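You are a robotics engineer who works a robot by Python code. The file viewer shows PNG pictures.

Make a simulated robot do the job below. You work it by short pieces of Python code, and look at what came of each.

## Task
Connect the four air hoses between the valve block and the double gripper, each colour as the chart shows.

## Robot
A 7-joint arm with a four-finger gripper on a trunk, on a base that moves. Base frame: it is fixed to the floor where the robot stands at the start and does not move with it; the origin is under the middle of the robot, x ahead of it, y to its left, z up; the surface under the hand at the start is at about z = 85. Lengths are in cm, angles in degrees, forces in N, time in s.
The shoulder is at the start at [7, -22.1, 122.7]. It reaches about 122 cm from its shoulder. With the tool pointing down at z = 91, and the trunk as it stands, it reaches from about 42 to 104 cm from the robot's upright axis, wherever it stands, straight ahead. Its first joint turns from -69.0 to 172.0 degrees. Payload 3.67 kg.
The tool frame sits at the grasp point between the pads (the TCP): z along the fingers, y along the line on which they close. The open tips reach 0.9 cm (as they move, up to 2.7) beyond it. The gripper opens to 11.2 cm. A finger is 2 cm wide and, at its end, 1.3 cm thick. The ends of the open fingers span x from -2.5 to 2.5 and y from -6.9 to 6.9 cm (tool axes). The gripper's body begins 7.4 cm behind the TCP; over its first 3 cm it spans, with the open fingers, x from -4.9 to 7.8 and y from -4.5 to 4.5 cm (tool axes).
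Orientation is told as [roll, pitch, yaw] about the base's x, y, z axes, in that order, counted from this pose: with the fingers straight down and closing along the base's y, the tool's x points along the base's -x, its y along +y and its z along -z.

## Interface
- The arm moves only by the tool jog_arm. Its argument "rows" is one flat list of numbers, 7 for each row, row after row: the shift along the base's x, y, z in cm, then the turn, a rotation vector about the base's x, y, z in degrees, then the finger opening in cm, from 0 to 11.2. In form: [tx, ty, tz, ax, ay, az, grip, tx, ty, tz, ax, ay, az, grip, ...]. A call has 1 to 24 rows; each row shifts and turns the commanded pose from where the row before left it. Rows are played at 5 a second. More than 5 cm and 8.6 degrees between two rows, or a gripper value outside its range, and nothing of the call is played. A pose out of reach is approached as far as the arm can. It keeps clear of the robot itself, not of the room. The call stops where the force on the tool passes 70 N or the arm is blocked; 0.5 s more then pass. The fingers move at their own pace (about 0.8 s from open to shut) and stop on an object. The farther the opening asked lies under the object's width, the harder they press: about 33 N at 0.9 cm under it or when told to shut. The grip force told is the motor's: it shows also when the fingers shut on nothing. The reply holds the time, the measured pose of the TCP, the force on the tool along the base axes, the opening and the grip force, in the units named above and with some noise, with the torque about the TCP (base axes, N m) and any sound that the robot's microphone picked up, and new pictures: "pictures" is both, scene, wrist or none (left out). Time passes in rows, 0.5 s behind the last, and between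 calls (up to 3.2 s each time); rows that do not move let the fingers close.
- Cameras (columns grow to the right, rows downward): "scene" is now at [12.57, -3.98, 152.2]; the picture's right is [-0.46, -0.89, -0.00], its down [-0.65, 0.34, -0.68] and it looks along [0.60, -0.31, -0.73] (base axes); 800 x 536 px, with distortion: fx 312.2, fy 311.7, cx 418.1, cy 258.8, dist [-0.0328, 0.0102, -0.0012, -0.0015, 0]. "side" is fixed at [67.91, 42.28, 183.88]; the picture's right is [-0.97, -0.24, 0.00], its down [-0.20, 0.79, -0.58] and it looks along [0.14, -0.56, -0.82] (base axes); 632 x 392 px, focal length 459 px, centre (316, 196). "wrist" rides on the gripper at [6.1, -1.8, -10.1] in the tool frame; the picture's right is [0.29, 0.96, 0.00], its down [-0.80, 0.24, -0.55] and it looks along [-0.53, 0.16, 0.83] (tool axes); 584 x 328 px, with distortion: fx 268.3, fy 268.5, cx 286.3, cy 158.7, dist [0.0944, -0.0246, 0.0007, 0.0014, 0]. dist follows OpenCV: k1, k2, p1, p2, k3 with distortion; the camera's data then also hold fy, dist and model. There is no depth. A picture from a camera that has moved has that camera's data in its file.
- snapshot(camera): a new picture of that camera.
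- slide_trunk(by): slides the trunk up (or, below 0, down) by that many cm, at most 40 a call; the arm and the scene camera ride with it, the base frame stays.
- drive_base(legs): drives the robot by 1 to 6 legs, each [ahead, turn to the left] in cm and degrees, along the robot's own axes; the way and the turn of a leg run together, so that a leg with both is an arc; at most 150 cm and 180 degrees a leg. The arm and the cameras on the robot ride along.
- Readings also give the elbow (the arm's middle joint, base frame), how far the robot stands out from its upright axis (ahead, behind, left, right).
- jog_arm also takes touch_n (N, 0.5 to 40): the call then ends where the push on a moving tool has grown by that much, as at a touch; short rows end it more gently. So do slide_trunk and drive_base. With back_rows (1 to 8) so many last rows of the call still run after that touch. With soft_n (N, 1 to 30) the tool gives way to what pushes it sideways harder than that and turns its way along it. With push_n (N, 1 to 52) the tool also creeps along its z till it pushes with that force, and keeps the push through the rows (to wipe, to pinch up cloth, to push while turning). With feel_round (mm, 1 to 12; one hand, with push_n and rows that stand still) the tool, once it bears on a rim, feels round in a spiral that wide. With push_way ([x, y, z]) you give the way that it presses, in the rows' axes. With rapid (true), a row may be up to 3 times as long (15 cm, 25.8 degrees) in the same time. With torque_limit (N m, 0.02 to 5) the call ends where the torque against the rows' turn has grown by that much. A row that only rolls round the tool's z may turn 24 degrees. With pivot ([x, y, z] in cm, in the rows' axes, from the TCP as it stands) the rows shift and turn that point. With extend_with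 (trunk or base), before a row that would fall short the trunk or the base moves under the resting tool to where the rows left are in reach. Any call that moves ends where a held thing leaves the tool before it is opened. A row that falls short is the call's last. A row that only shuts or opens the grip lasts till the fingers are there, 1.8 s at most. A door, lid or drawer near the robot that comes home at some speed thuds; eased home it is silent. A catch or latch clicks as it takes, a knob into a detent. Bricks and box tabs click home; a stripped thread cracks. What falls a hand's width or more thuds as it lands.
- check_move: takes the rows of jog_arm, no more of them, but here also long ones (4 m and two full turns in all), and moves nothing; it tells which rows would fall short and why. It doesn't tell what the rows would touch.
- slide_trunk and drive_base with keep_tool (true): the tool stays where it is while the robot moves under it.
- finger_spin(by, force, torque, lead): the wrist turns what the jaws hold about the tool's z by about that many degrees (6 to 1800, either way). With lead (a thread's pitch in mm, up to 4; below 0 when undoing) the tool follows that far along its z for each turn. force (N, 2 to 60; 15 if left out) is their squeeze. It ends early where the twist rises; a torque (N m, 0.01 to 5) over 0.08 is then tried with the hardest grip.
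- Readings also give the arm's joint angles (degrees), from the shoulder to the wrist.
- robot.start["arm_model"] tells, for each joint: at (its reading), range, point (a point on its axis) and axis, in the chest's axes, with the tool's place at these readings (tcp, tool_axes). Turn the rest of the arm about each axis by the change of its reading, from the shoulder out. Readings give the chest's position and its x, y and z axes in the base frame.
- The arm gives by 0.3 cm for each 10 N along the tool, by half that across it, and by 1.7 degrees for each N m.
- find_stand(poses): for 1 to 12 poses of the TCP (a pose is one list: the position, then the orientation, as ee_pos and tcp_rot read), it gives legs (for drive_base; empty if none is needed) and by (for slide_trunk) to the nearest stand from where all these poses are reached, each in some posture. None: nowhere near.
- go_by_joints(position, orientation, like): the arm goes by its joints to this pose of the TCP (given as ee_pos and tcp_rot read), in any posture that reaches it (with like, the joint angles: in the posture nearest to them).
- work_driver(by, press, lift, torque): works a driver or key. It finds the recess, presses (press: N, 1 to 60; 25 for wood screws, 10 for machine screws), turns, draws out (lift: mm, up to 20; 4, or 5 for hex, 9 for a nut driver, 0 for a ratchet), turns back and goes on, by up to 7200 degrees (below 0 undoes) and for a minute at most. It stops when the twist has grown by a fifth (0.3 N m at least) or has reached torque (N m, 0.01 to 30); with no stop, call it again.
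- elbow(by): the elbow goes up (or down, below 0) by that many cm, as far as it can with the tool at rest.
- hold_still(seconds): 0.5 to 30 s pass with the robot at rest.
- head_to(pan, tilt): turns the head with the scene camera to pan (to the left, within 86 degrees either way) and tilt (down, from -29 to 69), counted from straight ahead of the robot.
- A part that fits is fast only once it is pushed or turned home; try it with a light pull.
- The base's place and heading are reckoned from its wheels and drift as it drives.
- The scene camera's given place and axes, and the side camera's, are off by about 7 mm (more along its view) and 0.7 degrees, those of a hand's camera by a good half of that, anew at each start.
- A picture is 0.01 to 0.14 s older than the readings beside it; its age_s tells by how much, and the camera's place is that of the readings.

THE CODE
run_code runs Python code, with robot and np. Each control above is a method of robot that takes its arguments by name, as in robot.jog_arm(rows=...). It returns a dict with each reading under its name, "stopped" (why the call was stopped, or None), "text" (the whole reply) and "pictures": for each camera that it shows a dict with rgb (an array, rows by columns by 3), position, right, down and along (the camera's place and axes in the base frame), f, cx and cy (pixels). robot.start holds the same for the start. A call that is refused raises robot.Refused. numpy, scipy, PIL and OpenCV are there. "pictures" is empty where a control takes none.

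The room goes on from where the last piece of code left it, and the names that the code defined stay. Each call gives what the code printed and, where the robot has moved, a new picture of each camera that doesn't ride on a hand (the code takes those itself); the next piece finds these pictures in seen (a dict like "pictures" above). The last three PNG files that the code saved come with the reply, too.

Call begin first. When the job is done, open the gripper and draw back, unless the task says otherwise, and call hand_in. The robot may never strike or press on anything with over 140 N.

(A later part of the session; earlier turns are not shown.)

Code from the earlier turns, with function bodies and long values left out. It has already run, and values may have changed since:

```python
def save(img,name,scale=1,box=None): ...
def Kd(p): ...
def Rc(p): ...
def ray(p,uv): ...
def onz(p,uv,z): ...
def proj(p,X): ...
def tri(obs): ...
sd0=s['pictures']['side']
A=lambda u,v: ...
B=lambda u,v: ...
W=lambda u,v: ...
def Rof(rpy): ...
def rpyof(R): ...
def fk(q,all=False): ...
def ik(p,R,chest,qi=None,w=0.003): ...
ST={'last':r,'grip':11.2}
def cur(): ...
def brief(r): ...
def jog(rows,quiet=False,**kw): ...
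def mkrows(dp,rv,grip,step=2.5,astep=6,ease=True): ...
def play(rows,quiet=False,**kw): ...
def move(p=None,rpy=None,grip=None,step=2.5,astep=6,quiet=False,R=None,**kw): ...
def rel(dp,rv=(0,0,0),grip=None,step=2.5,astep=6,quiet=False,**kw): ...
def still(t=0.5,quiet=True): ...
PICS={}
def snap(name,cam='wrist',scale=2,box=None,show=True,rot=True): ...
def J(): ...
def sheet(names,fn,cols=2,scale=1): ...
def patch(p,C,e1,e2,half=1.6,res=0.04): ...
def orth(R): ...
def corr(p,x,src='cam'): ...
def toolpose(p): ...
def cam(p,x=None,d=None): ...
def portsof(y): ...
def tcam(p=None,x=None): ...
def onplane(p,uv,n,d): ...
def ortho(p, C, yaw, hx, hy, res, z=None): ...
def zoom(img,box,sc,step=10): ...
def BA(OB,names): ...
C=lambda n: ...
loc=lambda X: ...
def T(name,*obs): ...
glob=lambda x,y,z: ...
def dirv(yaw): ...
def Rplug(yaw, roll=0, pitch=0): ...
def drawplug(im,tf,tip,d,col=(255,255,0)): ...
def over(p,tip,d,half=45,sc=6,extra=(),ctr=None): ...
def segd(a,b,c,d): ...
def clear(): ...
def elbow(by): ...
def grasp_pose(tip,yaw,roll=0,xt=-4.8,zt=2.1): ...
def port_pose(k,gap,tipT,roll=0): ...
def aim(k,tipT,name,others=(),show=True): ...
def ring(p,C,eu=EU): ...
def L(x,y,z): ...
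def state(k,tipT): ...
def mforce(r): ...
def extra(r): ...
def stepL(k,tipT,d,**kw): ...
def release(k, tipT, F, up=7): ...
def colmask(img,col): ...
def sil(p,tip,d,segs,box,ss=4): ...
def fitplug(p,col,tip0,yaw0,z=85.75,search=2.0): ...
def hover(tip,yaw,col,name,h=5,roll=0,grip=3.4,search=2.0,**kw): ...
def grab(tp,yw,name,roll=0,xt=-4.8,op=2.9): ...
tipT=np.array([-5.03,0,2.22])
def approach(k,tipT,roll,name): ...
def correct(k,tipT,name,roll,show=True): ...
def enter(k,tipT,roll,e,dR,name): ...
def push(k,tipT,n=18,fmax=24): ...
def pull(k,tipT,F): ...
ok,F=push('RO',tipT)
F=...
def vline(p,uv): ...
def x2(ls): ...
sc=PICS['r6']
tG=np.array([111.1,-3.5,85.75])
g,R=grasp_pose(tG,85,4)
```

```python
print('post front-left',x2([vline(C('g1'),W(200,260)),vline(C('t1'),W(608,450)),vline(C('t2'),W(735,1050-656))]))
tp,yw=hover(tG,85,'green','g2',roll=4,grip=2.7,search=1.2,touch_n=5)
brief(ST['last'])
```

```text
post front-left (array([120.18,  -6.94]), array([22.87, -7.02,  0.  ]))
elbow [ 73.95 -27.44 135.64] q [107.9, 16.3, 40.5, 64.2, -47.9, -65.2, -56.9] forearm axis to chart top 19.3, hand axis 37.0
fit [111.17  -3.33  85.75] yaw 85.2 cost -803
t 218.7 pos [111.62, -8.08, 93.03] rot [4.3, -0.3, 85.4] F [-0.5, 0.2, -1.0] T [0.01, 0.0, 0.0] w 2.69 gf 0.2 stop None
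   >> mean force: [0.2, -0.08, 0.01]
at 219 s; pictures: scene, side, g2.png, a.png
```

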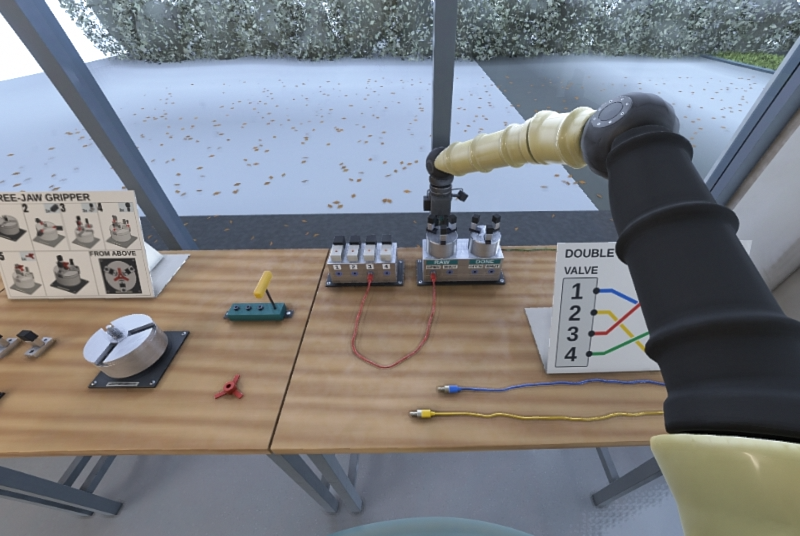

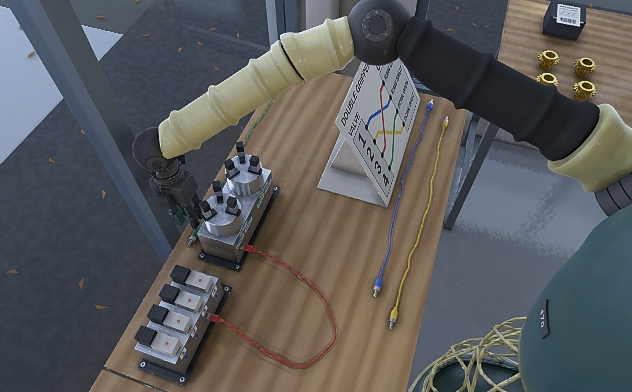

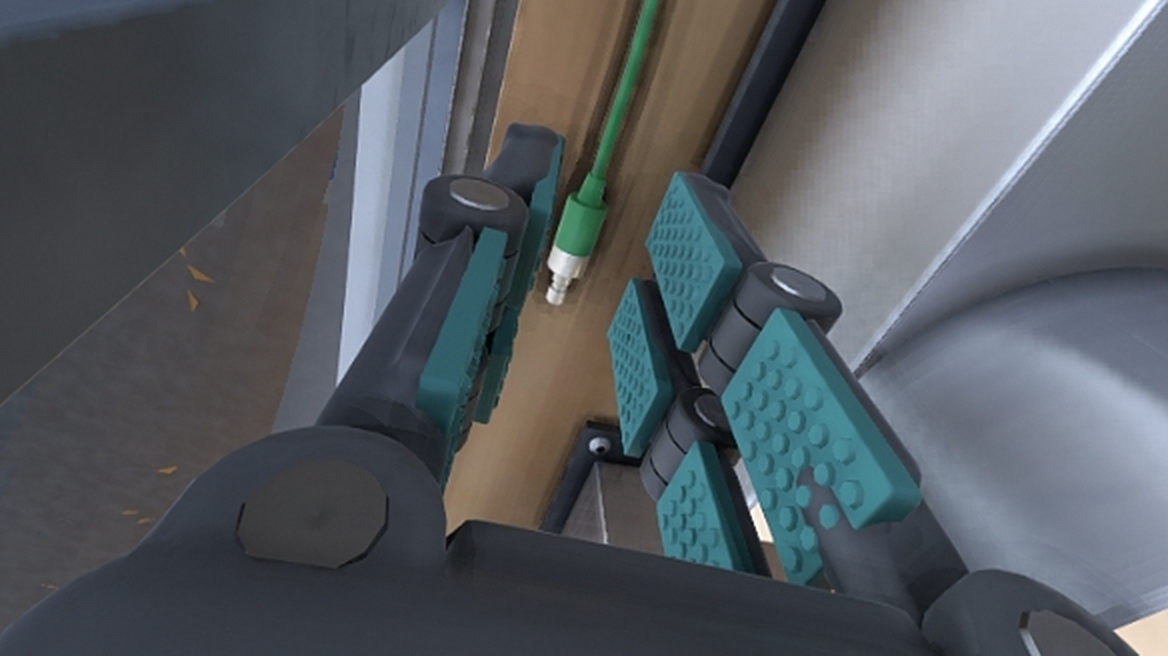

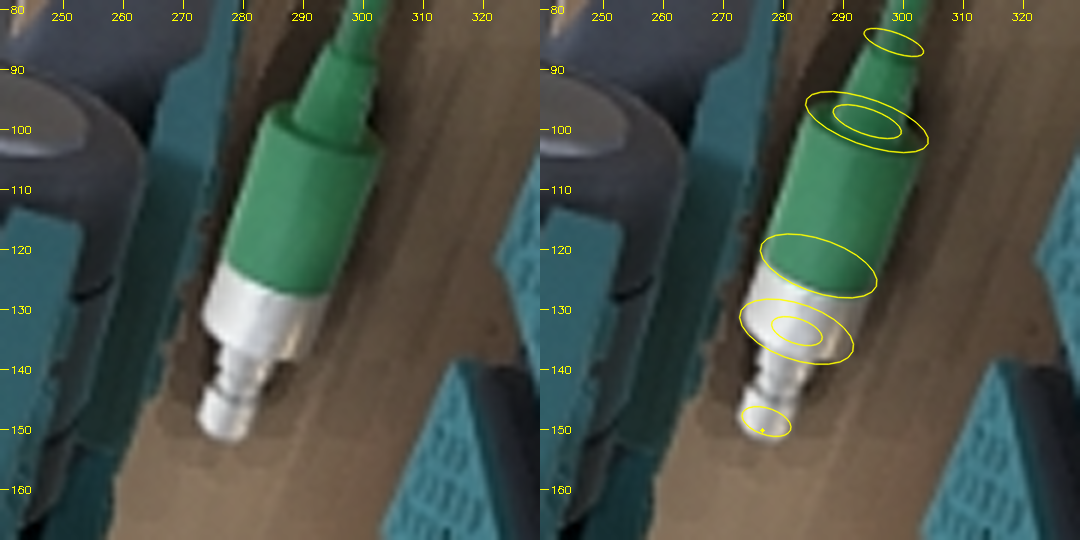

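```python
p,est=grab(tp,yw,'g3',roll=4,op=2.6);clear()
rel([0.25,0,4],step=0.6,quiet=True,touch_n=5)
p2=snap('g4',show=False)
tipT=np.array([est[0],0,est[2]])
save(np.vstack([over(tcam(p),tipT,[-1,0,0]),over(tcam(p2),tipT,[-1,0,0])]),'a.png')
if 1.2<ST['last']['gripper_width']<1.6:
    rel([0,0,10],step=1,touch_n=5)
    move(glob(13.5,-20,116),[0,0,85],step=1.2);clear()
```

```text
t 222.5 pos [111.01, -8.26, 87.86] rot [3.9, 0.2, 85.3] F [-0.7, 0.1, -1.4] T [0.02, -0.01, 0.0] w 2.69 gf 0.0 stop None
   >> joints allow a turn about the tool's z of: [270.0, -120.0]
t 224.5 pos [110.95, -8.24, 87.69] rot [3.9, 0.2, 85.3] F [0.5, 0.0, -0.3] T [0.04, -0.01, -0.01] w 1.39 gf 30.5 stop None
   >> mean force: [0.19, 0.2, 0.11]
   >> joints allow a turn about the tool's z of: [270.0, -120.0]
tip in tool by table fit [-4.9   0.15  2.02]
elbow [ 74.72 -27.21 132.98] q [104.5, 16.0, 40.0, 63.9, -49.9, -61.9, -56.1] forearm axis to chart top 16.3, hand axis 36.7
t 232.0 pos [111.39, -8.32, 101.92] rot [3.9, 0.1, 85.3] F [-0.8, -0.7, 0.0] T [0.0, 0.0, 0.0] w 1.39 gf 29.6 stop None
   >> joints allow a turn about the tool's z of: [270.0, -120.0]
t 235.3 pos [109.83, -18.84, 115.91] rot [0.3, 0.0, 84.9] F [-0.5, 0.3, 0.0] T [0.03, 0.03, 0.01] w 1.39 gf 29.9 stop None
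   >> joints allow a turn about the tool's z of: [280.0, -120.0]
elbow [ 65.74 -35.53 148.24] q [125.0, 25.8, 40.3, 69.8, -48.1, -75.5, -60.8] forearm axis to chart top 32.4, hand axis 30.3
at 235 s; pictures: scene, side, a.png
```

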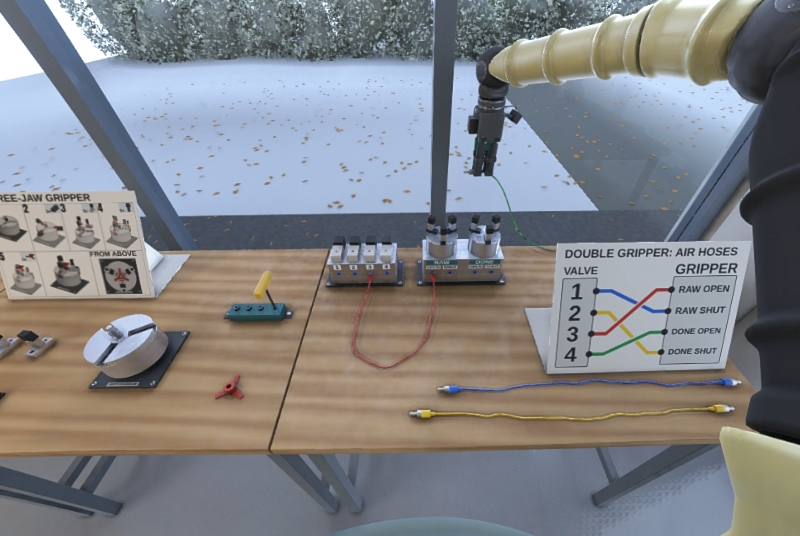

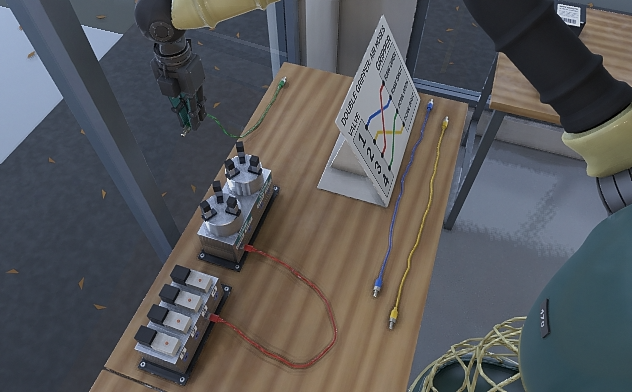

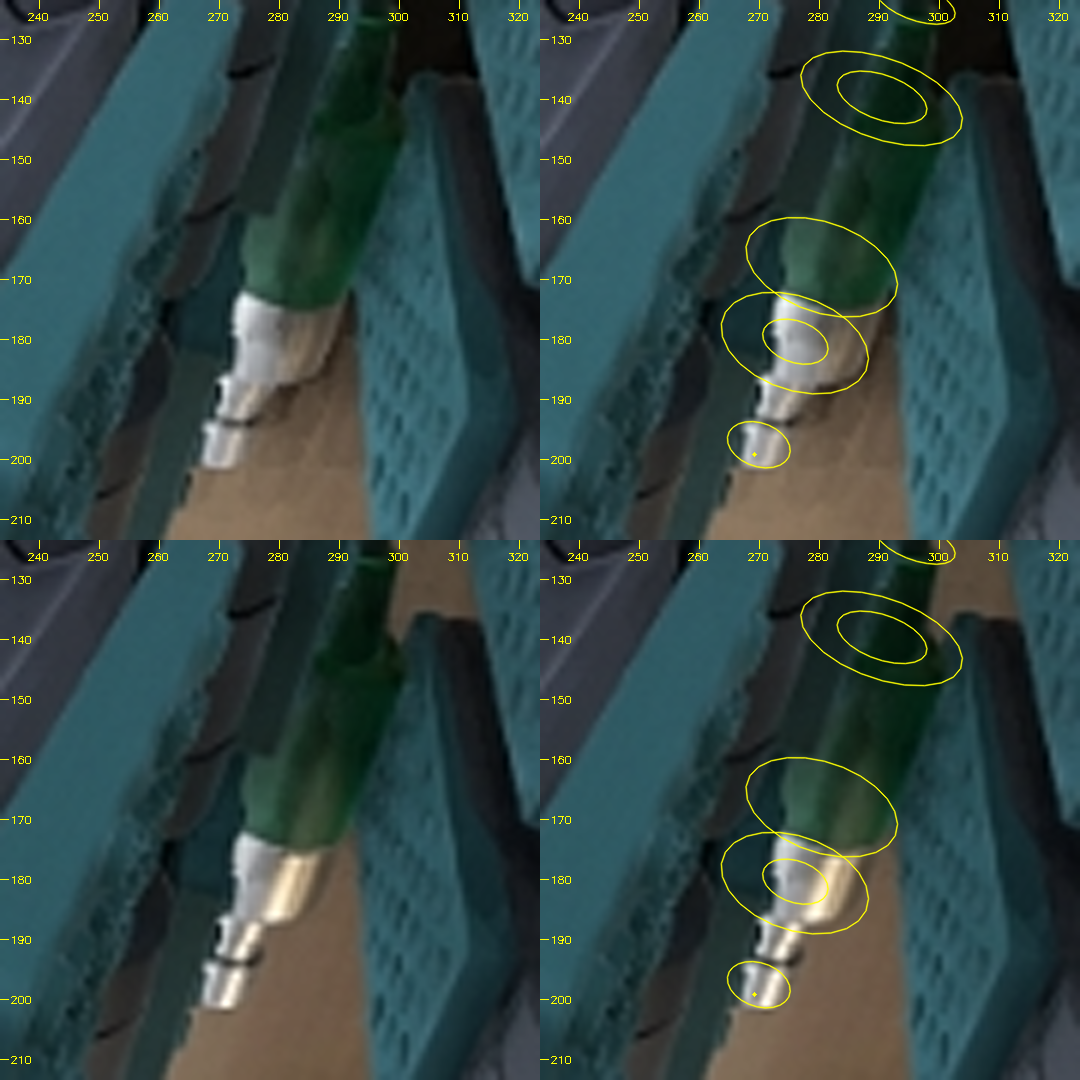

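```python
tipT=np.array([-4.92,0,2.05])
move(glob(8,-30,130),[0,0,85],step=1.2,quiet=True);clear()
move(glob(-4,-32,134),[0,0,95],step=1.0,quiet=True);clear()
snap('g5','side',show=False)
move(glob(-10,-22,134),[0,0,100],step=1.0);clear()
snap('g6','side',show=False)
sheet(['g5','g6'],'a.png',1,1.6)
```

```text
elbow [ 56.91 -42.41 153.58] q [137.7, 34.3, 39.1, 74.0, -48.7, -85.1, -65.2] forearm axis to chart top 41.3, hand axis 28.9
elbow [ 47.33 -49.03 155.63] q [150.0, 43.3, 38.5, 91.0, -50.9, -87.9, -67.0] forearm axis to chart top 44.5, hand axis 24.8
t 245.9 pos [86.12, -18.77, 134.3] rot [0.1, 0.2, 100.1] F [-0.2, 0.5, -0.1] T [-0.01, -0.02, 0.04] w 1.39 gf 30.1 stop None
   >> joints allow a turn about the tool's z of: [280.0, -120.0]
elbow [ 46.5  -46.32 158.26] q [152.3, 39.7, 41.8, 100.3, -47.4, -84.9, -61.7] forearm axis to chart top 45.4, hand axis 24.8
at 247 s; pictures: scene, side, a.png
```

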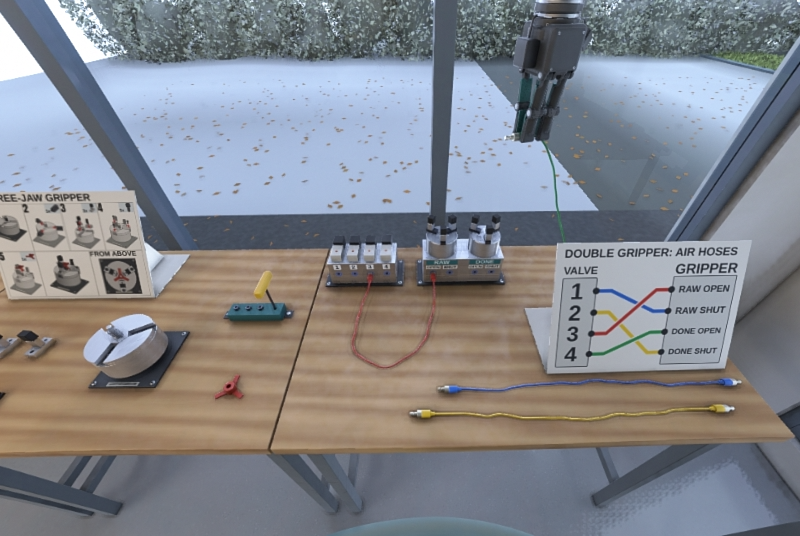

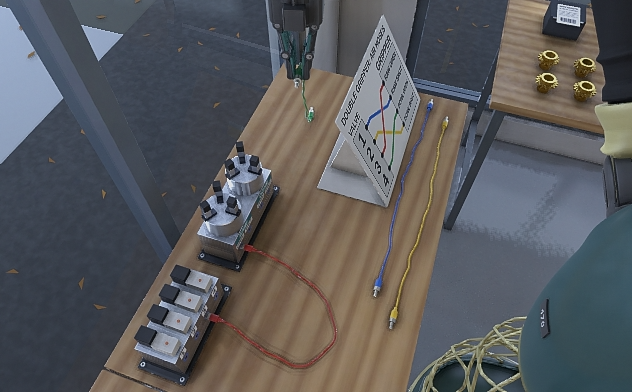

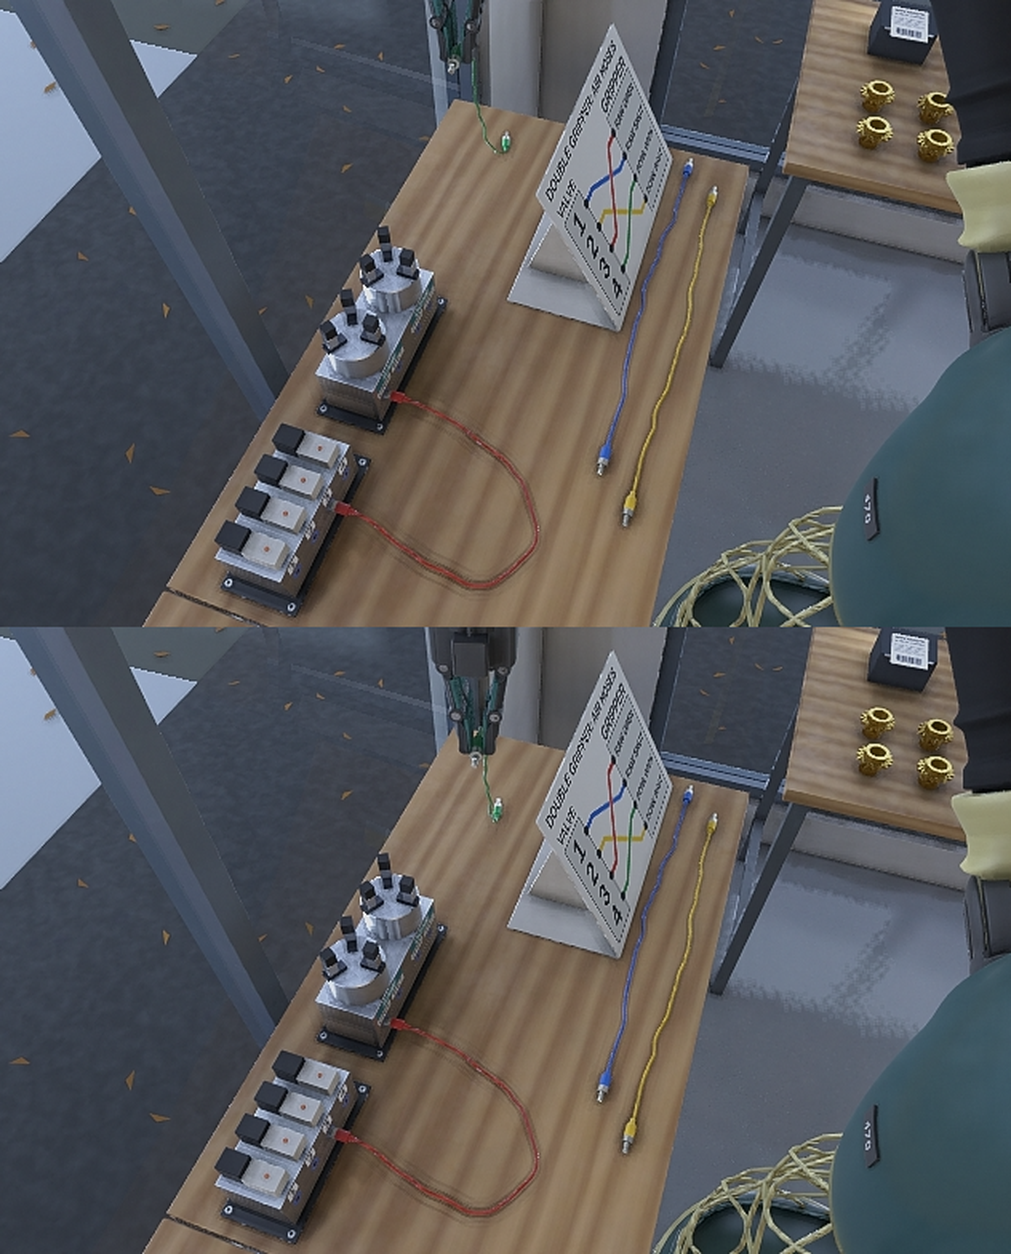

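```python
def sideloc(uv,p=None): return loc(onz(seen['side'] if p is None else p,uv,85.75))
print(sideloc((311,108)),sideloc((310,121)))
move(glob(-17,-10,133),[0,0,95],step=1.0,quiet=True);clear()
snap('g7','side',show=False)
move(glob(-21,2,131),[0,0,90],step=1.0);clear()
snap('g8','side',show=False)
sheet(['g7','g8'],'a.png',1,1.6)
```

```text
[  1.69 -58.72  85.75] [  0.13 -53.48  85.75]
elbow [ 47.06 -40.85 162.31] q [153.9, 32.5, 45.5, 108.9, -42.1, -77.8, -45.7] forearm axis to chart top 47.6, hand axis 29.8
t 253.9 pos [77.09, 5.86, 131.09] rot [0.2, -0.2, 90.2] F [-0.2, 0.0, -0.2] T [0.02, 0.0, 0.02] w 1.39 gf 30.2 stop None
   >> joints allow a turn about the tool's z of: [230.0, -160.0]
elbow [ 49.9  -31.73 165.76] q [152.5, 22.0, 50.2, 109.5, -36.5, -71.7, -33.2] forearm axis to chart top 51.8, hand axis 38.5
at 255 s; pictures: scene, side, a.png
```

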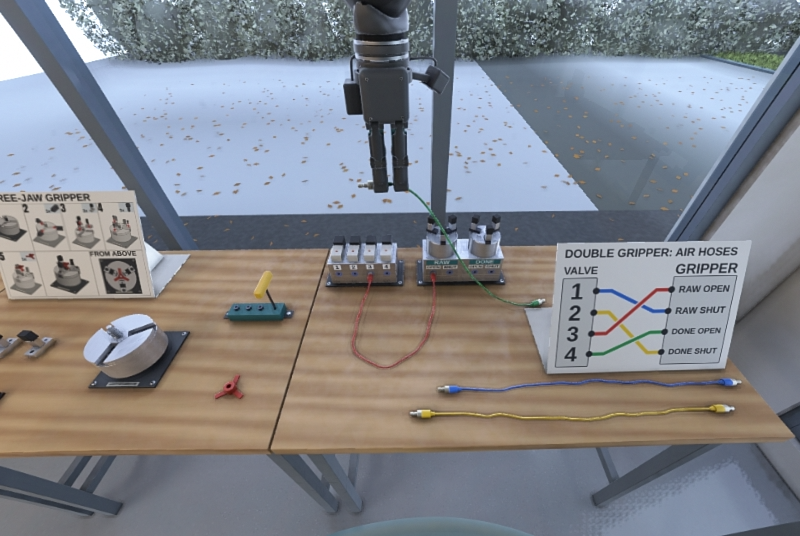

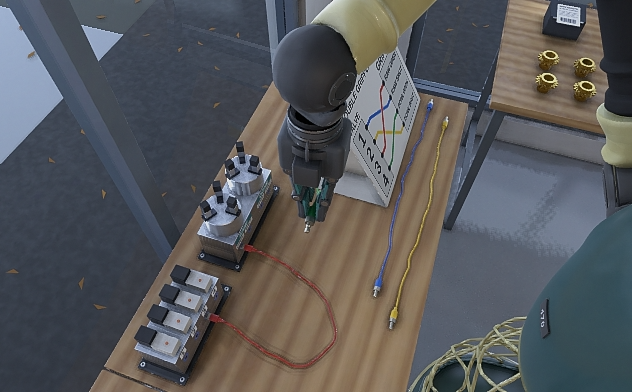

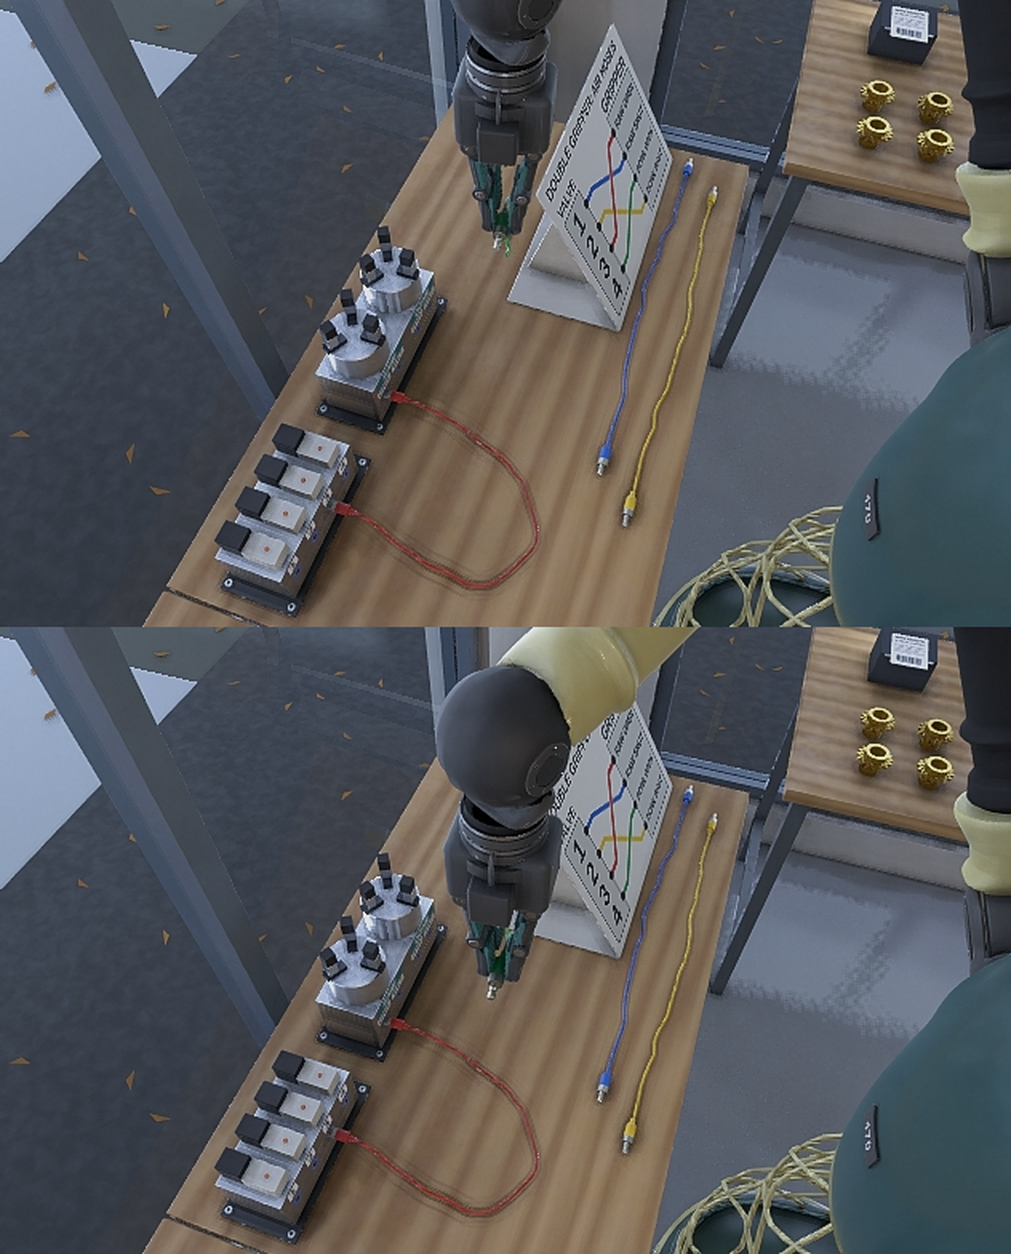

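```python
def sceneloc(uv,p=None): return loc(onz(seen['scene'] if p is None else p,uv,85.75)+[1.7,-.3,0])
print(sceneloc((546,301)))
move(glob(-27,16,131),[0,0,85],step=1.0,quiet=True);clear()
snap('g9','scene',show=False)
move(glob(-28,18,110),[0,0,40],step=1.0,astep=4,quiet=True)
snap('g10','scene',show=False)
move(glob(-20,9,100),[0,0,-5],step=1.0,astep=4);clear()
sheet(['g9','g10'],'a.png',1,1.3)
```

```text
[ -7.41 -37.91  85.75]
elbow [ 50.63 -19.33 168.28] q [152.8, 8.1, 56.0, 105.0, -29.3, -68.3, -21.4] forearm axis to chart top 59.6, hand axis 52.1
t 270.0 pos [78.9, 12.6, 100.04] rot [0.1, -0.1, -4.6] F [0.4, 1.1, 0.1] T [0.01, 0.03, -0.01] w 1.39 gf 29.7 stop None
   >> joints allow a turn about the tool's z of: [0.0, -260.0]
elbow [ 56.41  -2.28 162.48] q [145.1, -12.7, 24.6, 114.4, -9.0, -29.2, 39.6] forearm axis to chart top 41.1, hand axis 39.7
at 270 s; pictures: scene, side, a.png
```

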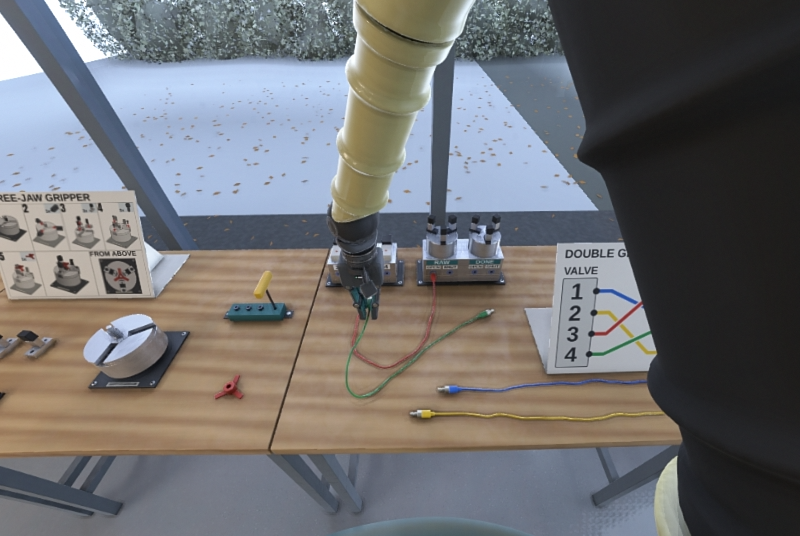

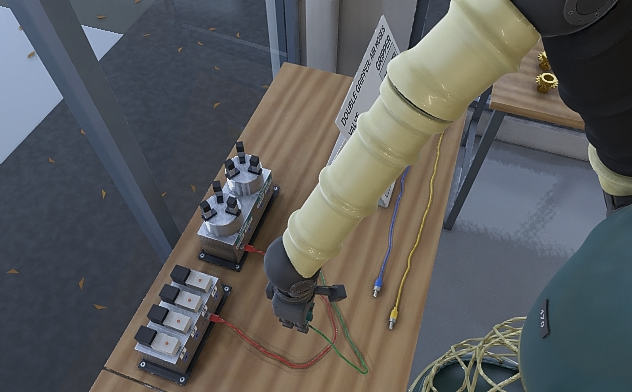

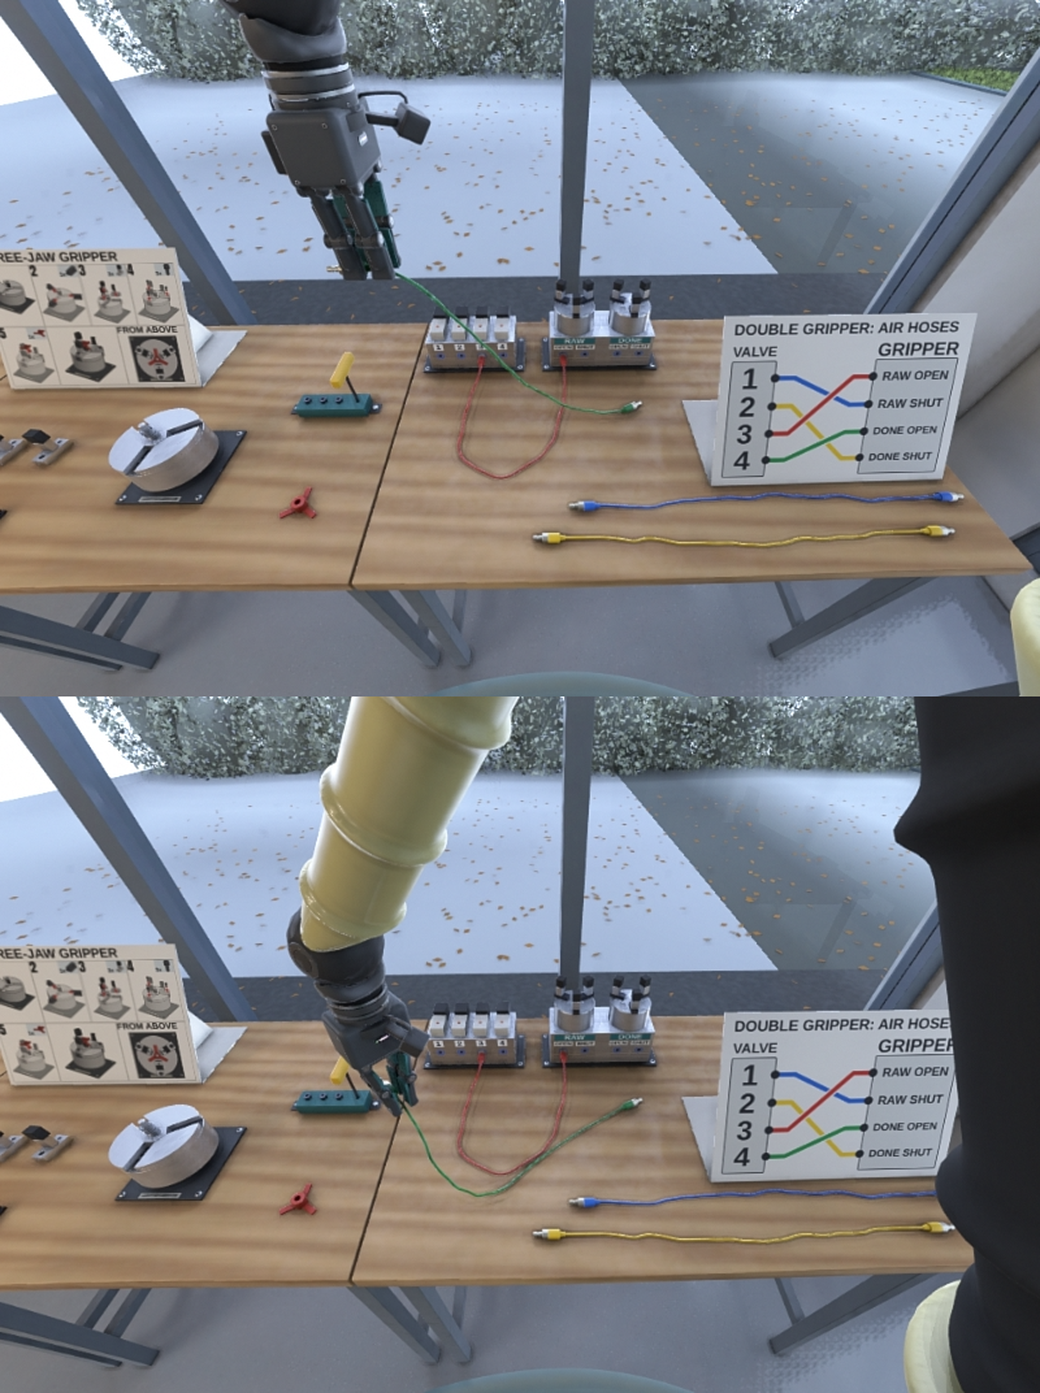

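```python
e,dR,q=approach('V4',tipT,0,'g11')
save(PICS['g11']['rgb'],'a.png',2)
if q>0.7 and np.hypot(e[1],e[2])<0.5:
    o=enter('V4',tipT,0,e,dR,'g12')
```

```text
elbow [ 66.66  -3.78 151.88] q [128.8, -11.1, 16.5, 96.0, -11.3, -32.8, 33.9] forearm axis to chart top 35.2, hand axis 38.0
V4 ring shift [-0.05 -0.01] r 0.16 q 0.89
tip - port (loc) [-1.07 -0.17 -0.12] rpy [-0.03  0.1  -5.52]
tip - seen ring [-1.07 -0.22 -0.13] q 0.89 rot err [ 0.02 -0.1   0.34]
V4 ring shift [-0.04  0.13] r 0.16 q 0.91
tip - port (loc) [-0.85  0.02 -0.08] rpy [-0.    0.14 -5.01]
tip - seen ring [-0.85 -0.02  0.05] q 0.91 rot err [-0.01 -0.14 -0.17]
t 281.3 pos [94.18, 9.07, 91.57] rot [0.0, 0.1, -5.0] F [-1.3, -0.1, 1.3] T [-0.02, -0.02, -0.01] w 1.39 gf 30.1 stop stopped in row 12: the force on the tool changed by as much as was asked; the commanded pose now lies on the row's line, as far along as the tool got
   >> joints allow a turn about the tool's z of: [40.0, -240.0]
   >> stopped in row 12: the force on the tool changed by as much as was asked; the commanded pose now lies on the row's line, as far along as the tool got
   depth/lat/z [0.43 0.02 0.01] ['mean force: [-1.82, -0.59, 1.92]'] T [-0.05, -0.11, -0.07] w 1.39 rot [0.0, -0.1, -5.1]
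V4 ring shift [-0.02  0.1 ] r 0.15 q 0.74
tip - port (loc) [0.37 0.01 0.03] rpy [-0.03 -0.13 -5.09]
at 282 s; pictures: scene, side, g11.png, a.png, g12.png
```

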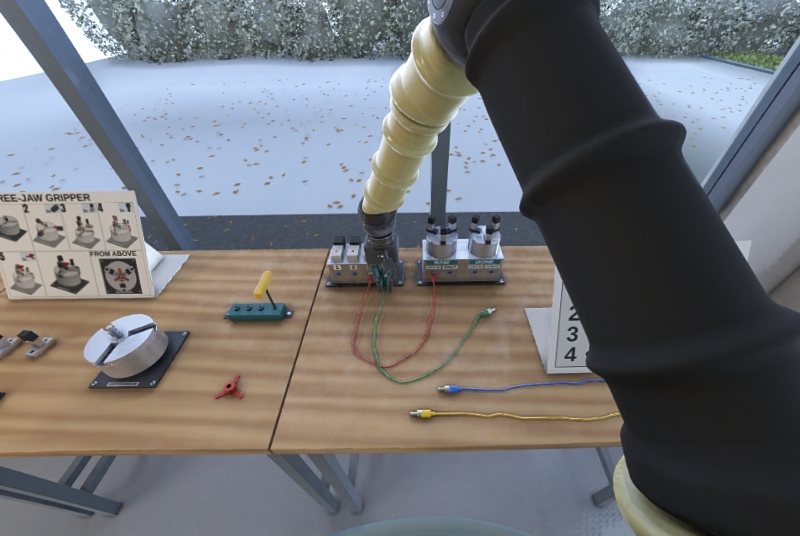

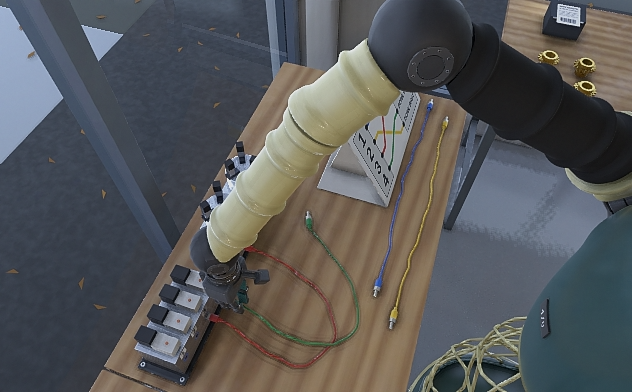

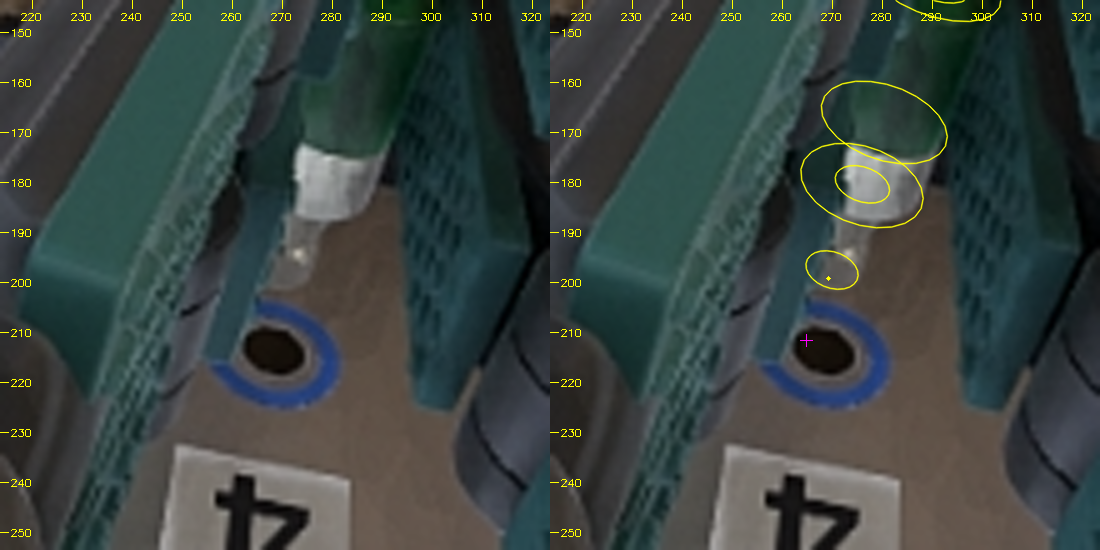

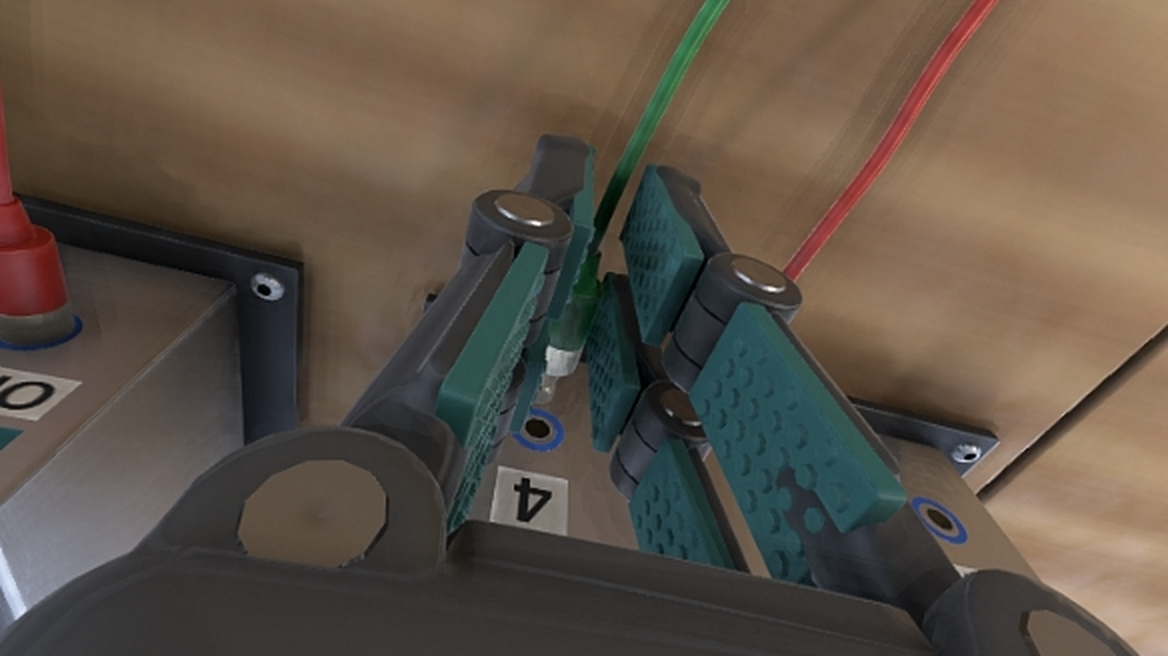

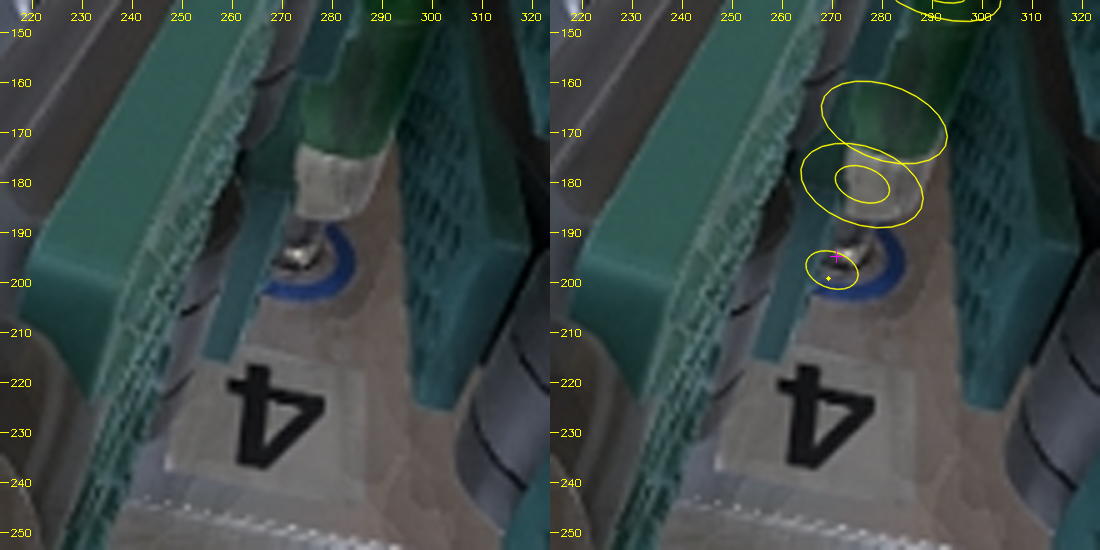

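```python
def finish(k,tipT,name):
    ok,F=push(k,tipT)
    if ok: F=pull(k,tipT,F)
    aim(k,tipT,name)
    if ok and F[0]>4.5:
        release(k,tipT,F);print('released');return True
    return False
done=finish('V4',tipT,'g13')
print(sideloc((306,211)),sideloc((311,230)))
```

```text
tip [0.44 0.02 0.01] F [-1.23 -2.22  2.4 ] T [-0.06, -0.1, -0.09] rot [0.0, -0.1, -5.1] w 1.39 []
tip [0.44 0.01 0.01] F [-3.02 -0.4   1.67] T [-0.03, -0.02, 0.0] rot [-0.1, 0.1, -5.0] w 1.39 []
tip [0.48 0.07 0.05] F [-4.83 -0.24  0.9 ] T [-0.01, 0.04, 0.03] rot [0.0, 0.2, -4.9] w 1.39 []
tip [0.77 0.1  0.05] F [-3.52  0.09  1.54] T [-0.02, 0.01, 0.01] rot [0.0, 0.1, -4.9] w 1.39 []
tip [ 0.79  0.11 -0.02] F [-5.32 -2.21 -0.01] T [-0.02, 0.1, -0.14] rot [-0.1, 0.5, -5.2] w 1.39 []
tip [ 0.84  0.1  -0.02] F [-7.11 -0.83  2.02] T [-0.03, 0.04, -0.06] rot [-0.2, 0.3, -5.1] w 1.39 []
tip [ 0.89  0.18 -0.01] F [-9.09 -0.51  0.83] T [-0.02, 0.16, -0.01] rot [-0.1, 0.6, -5.0] w 1.39 []
tip [ 0.91  0.13 -0.09] F [-11.82  -0.81   0.95] T [-0.01, 0.23, -0.02] rot [-0.1, 0.7, -5.0] w 1.39 []
tip [1.13 0.23 0.13] F [-15.15  -1.09   2.93] T [-0.02, 0.18, -0.05] rot [-0.1, 0.7, -5.1] w 1.39 []
tip [1.52 0.07 0.05] F [-11.96  -0.91   2.68] T [0.01, 0.12, 0.0] rot [-0.1, 0.6, -5.1] w 1.39 ['heard: snap']
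tip [1.39 0.04 0.11] F [-11.7   -0.64   2.99] T [-0.04, 0.16, -0.03] rot [-0.1, 0.6, -5.0] w 1.39 []
tip [1.45 0.08 0.03] F [-14.87  -0.7    1.31] T [-0.02, 0.25, -0.06] rot [-0.2, 0.7, -5.1] w 1.39 []
tip [1.45 0.1  0.04] F [-17.87   1.06   1.13] T [0.05, 0.21, -0.03] rot [0.0, 0.7, -4.8] w 1.39 []
snapped True
tip [1.45 0.08 0.04] F [-0.94  2.38 -1.73] T [0.07, 0.11, 0.11] rot [0.1, 0.2, -4.9] w 1.39 []
tip [1.44 0.09 0.02] F [ 5.13  2.96 -1.87] T [0.09, 0.02, 0.08] rot [0.1, 0.2, -4.8] w 1.39 []
V4 ring shift [-0.11  0.12] r 0.12 q 0.44
tip - port (loc) [ 1.43  0.09 -0.  ] rpy [ 0.13  0.12 -4.82]
tip [1.45 0.1  0.05] F [-9.31  2.41 -1.61] T [0.07, 0.2, 0.07] rot [0.0, 0.5, -4.7] w 1.39 []
tip [1.45 0.08 0.04] F [-0.84  2.85 -3.68] T [0.06, 0.15, 0.09] rot [0.2, 0.3, -4.8] w 1.39 []
t 303.8 pos [93.05, 9.07, 98.64] rot [-0.3, -0.1, -5.2] F [0.4, -0.1, -0.2] T [0.05, -0.01, 0.04] w 2.66 gf 0.0 stop None
   >> joints allow a turn about the tool's z of: [40.0, -240.0]
released
[ -9.71 -23.08  85.75] [-12.83 -18.17  85.75]
at 304 s; pictures: scene, side, g13.png
```

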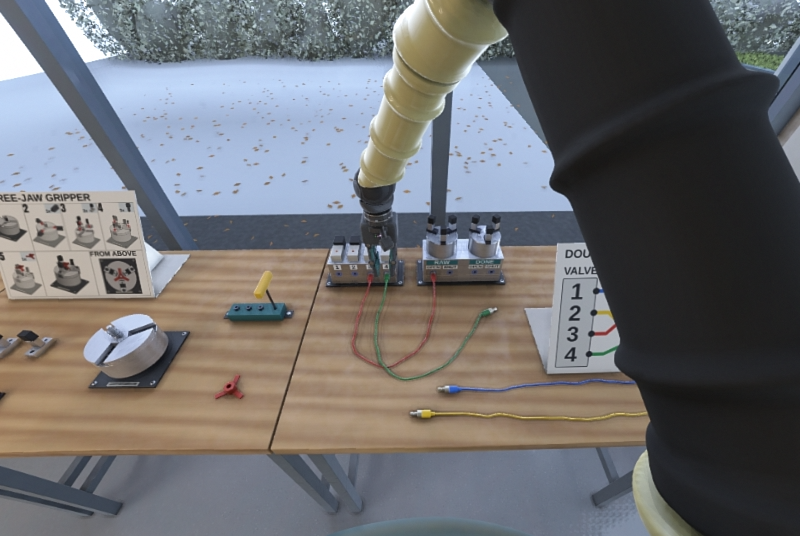

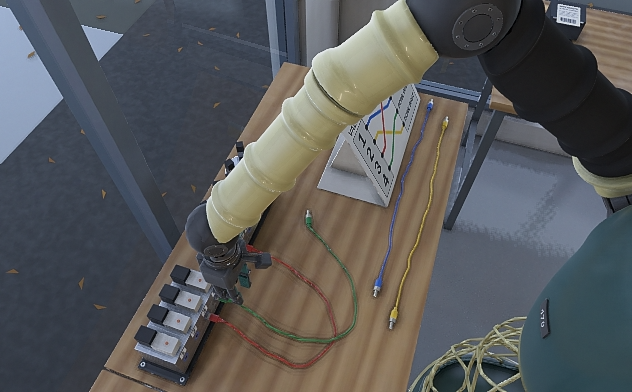

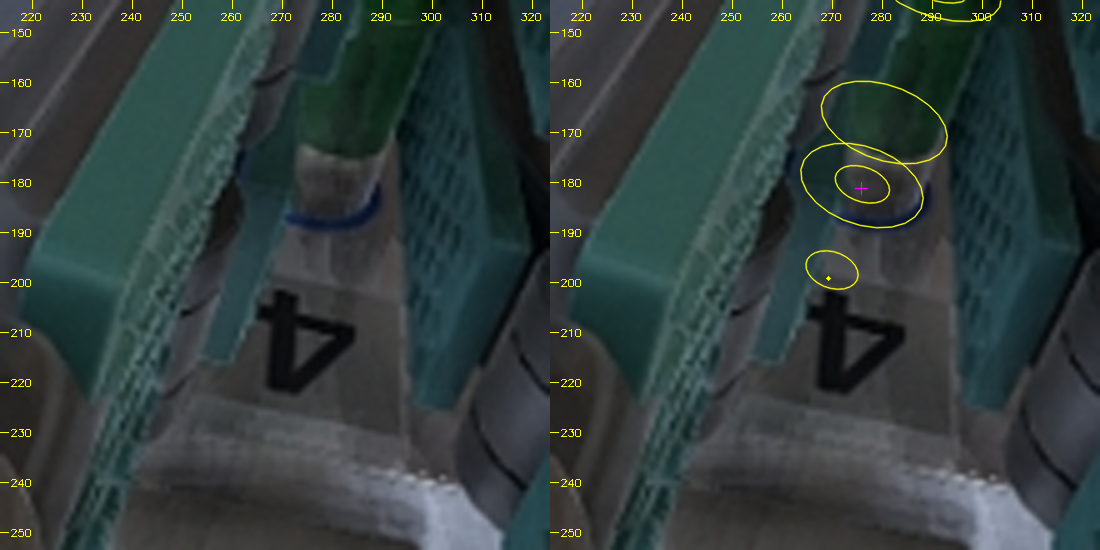

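```python
move([86,-4,101],[0,0,-45],grip=3.6,quiet=True);clear()
tp,yw=hover(glob(-10,-23,0),-72,'green','g14',grip=3.6)
```

```text
elbow [ 57.96  -8.45 162.68] q [144.2, -6.5, 7.8, 112.8, 1.9, -30.6, 53.5] forearm axis to chart top 26.2, hand axis 23.5
elbow [ 63.49 -12.63 157.95] q [136.4, -2.5, -2.6, 114.5, 10.0, -22.5, 62.2] forearm axis to chart top 12.5, hand axis 12.0
fit [ 85.45 -20.17  85.75] yaw -71.7 cost -855
at 309 s; pictures: scene, side, g14.png, a.png
```

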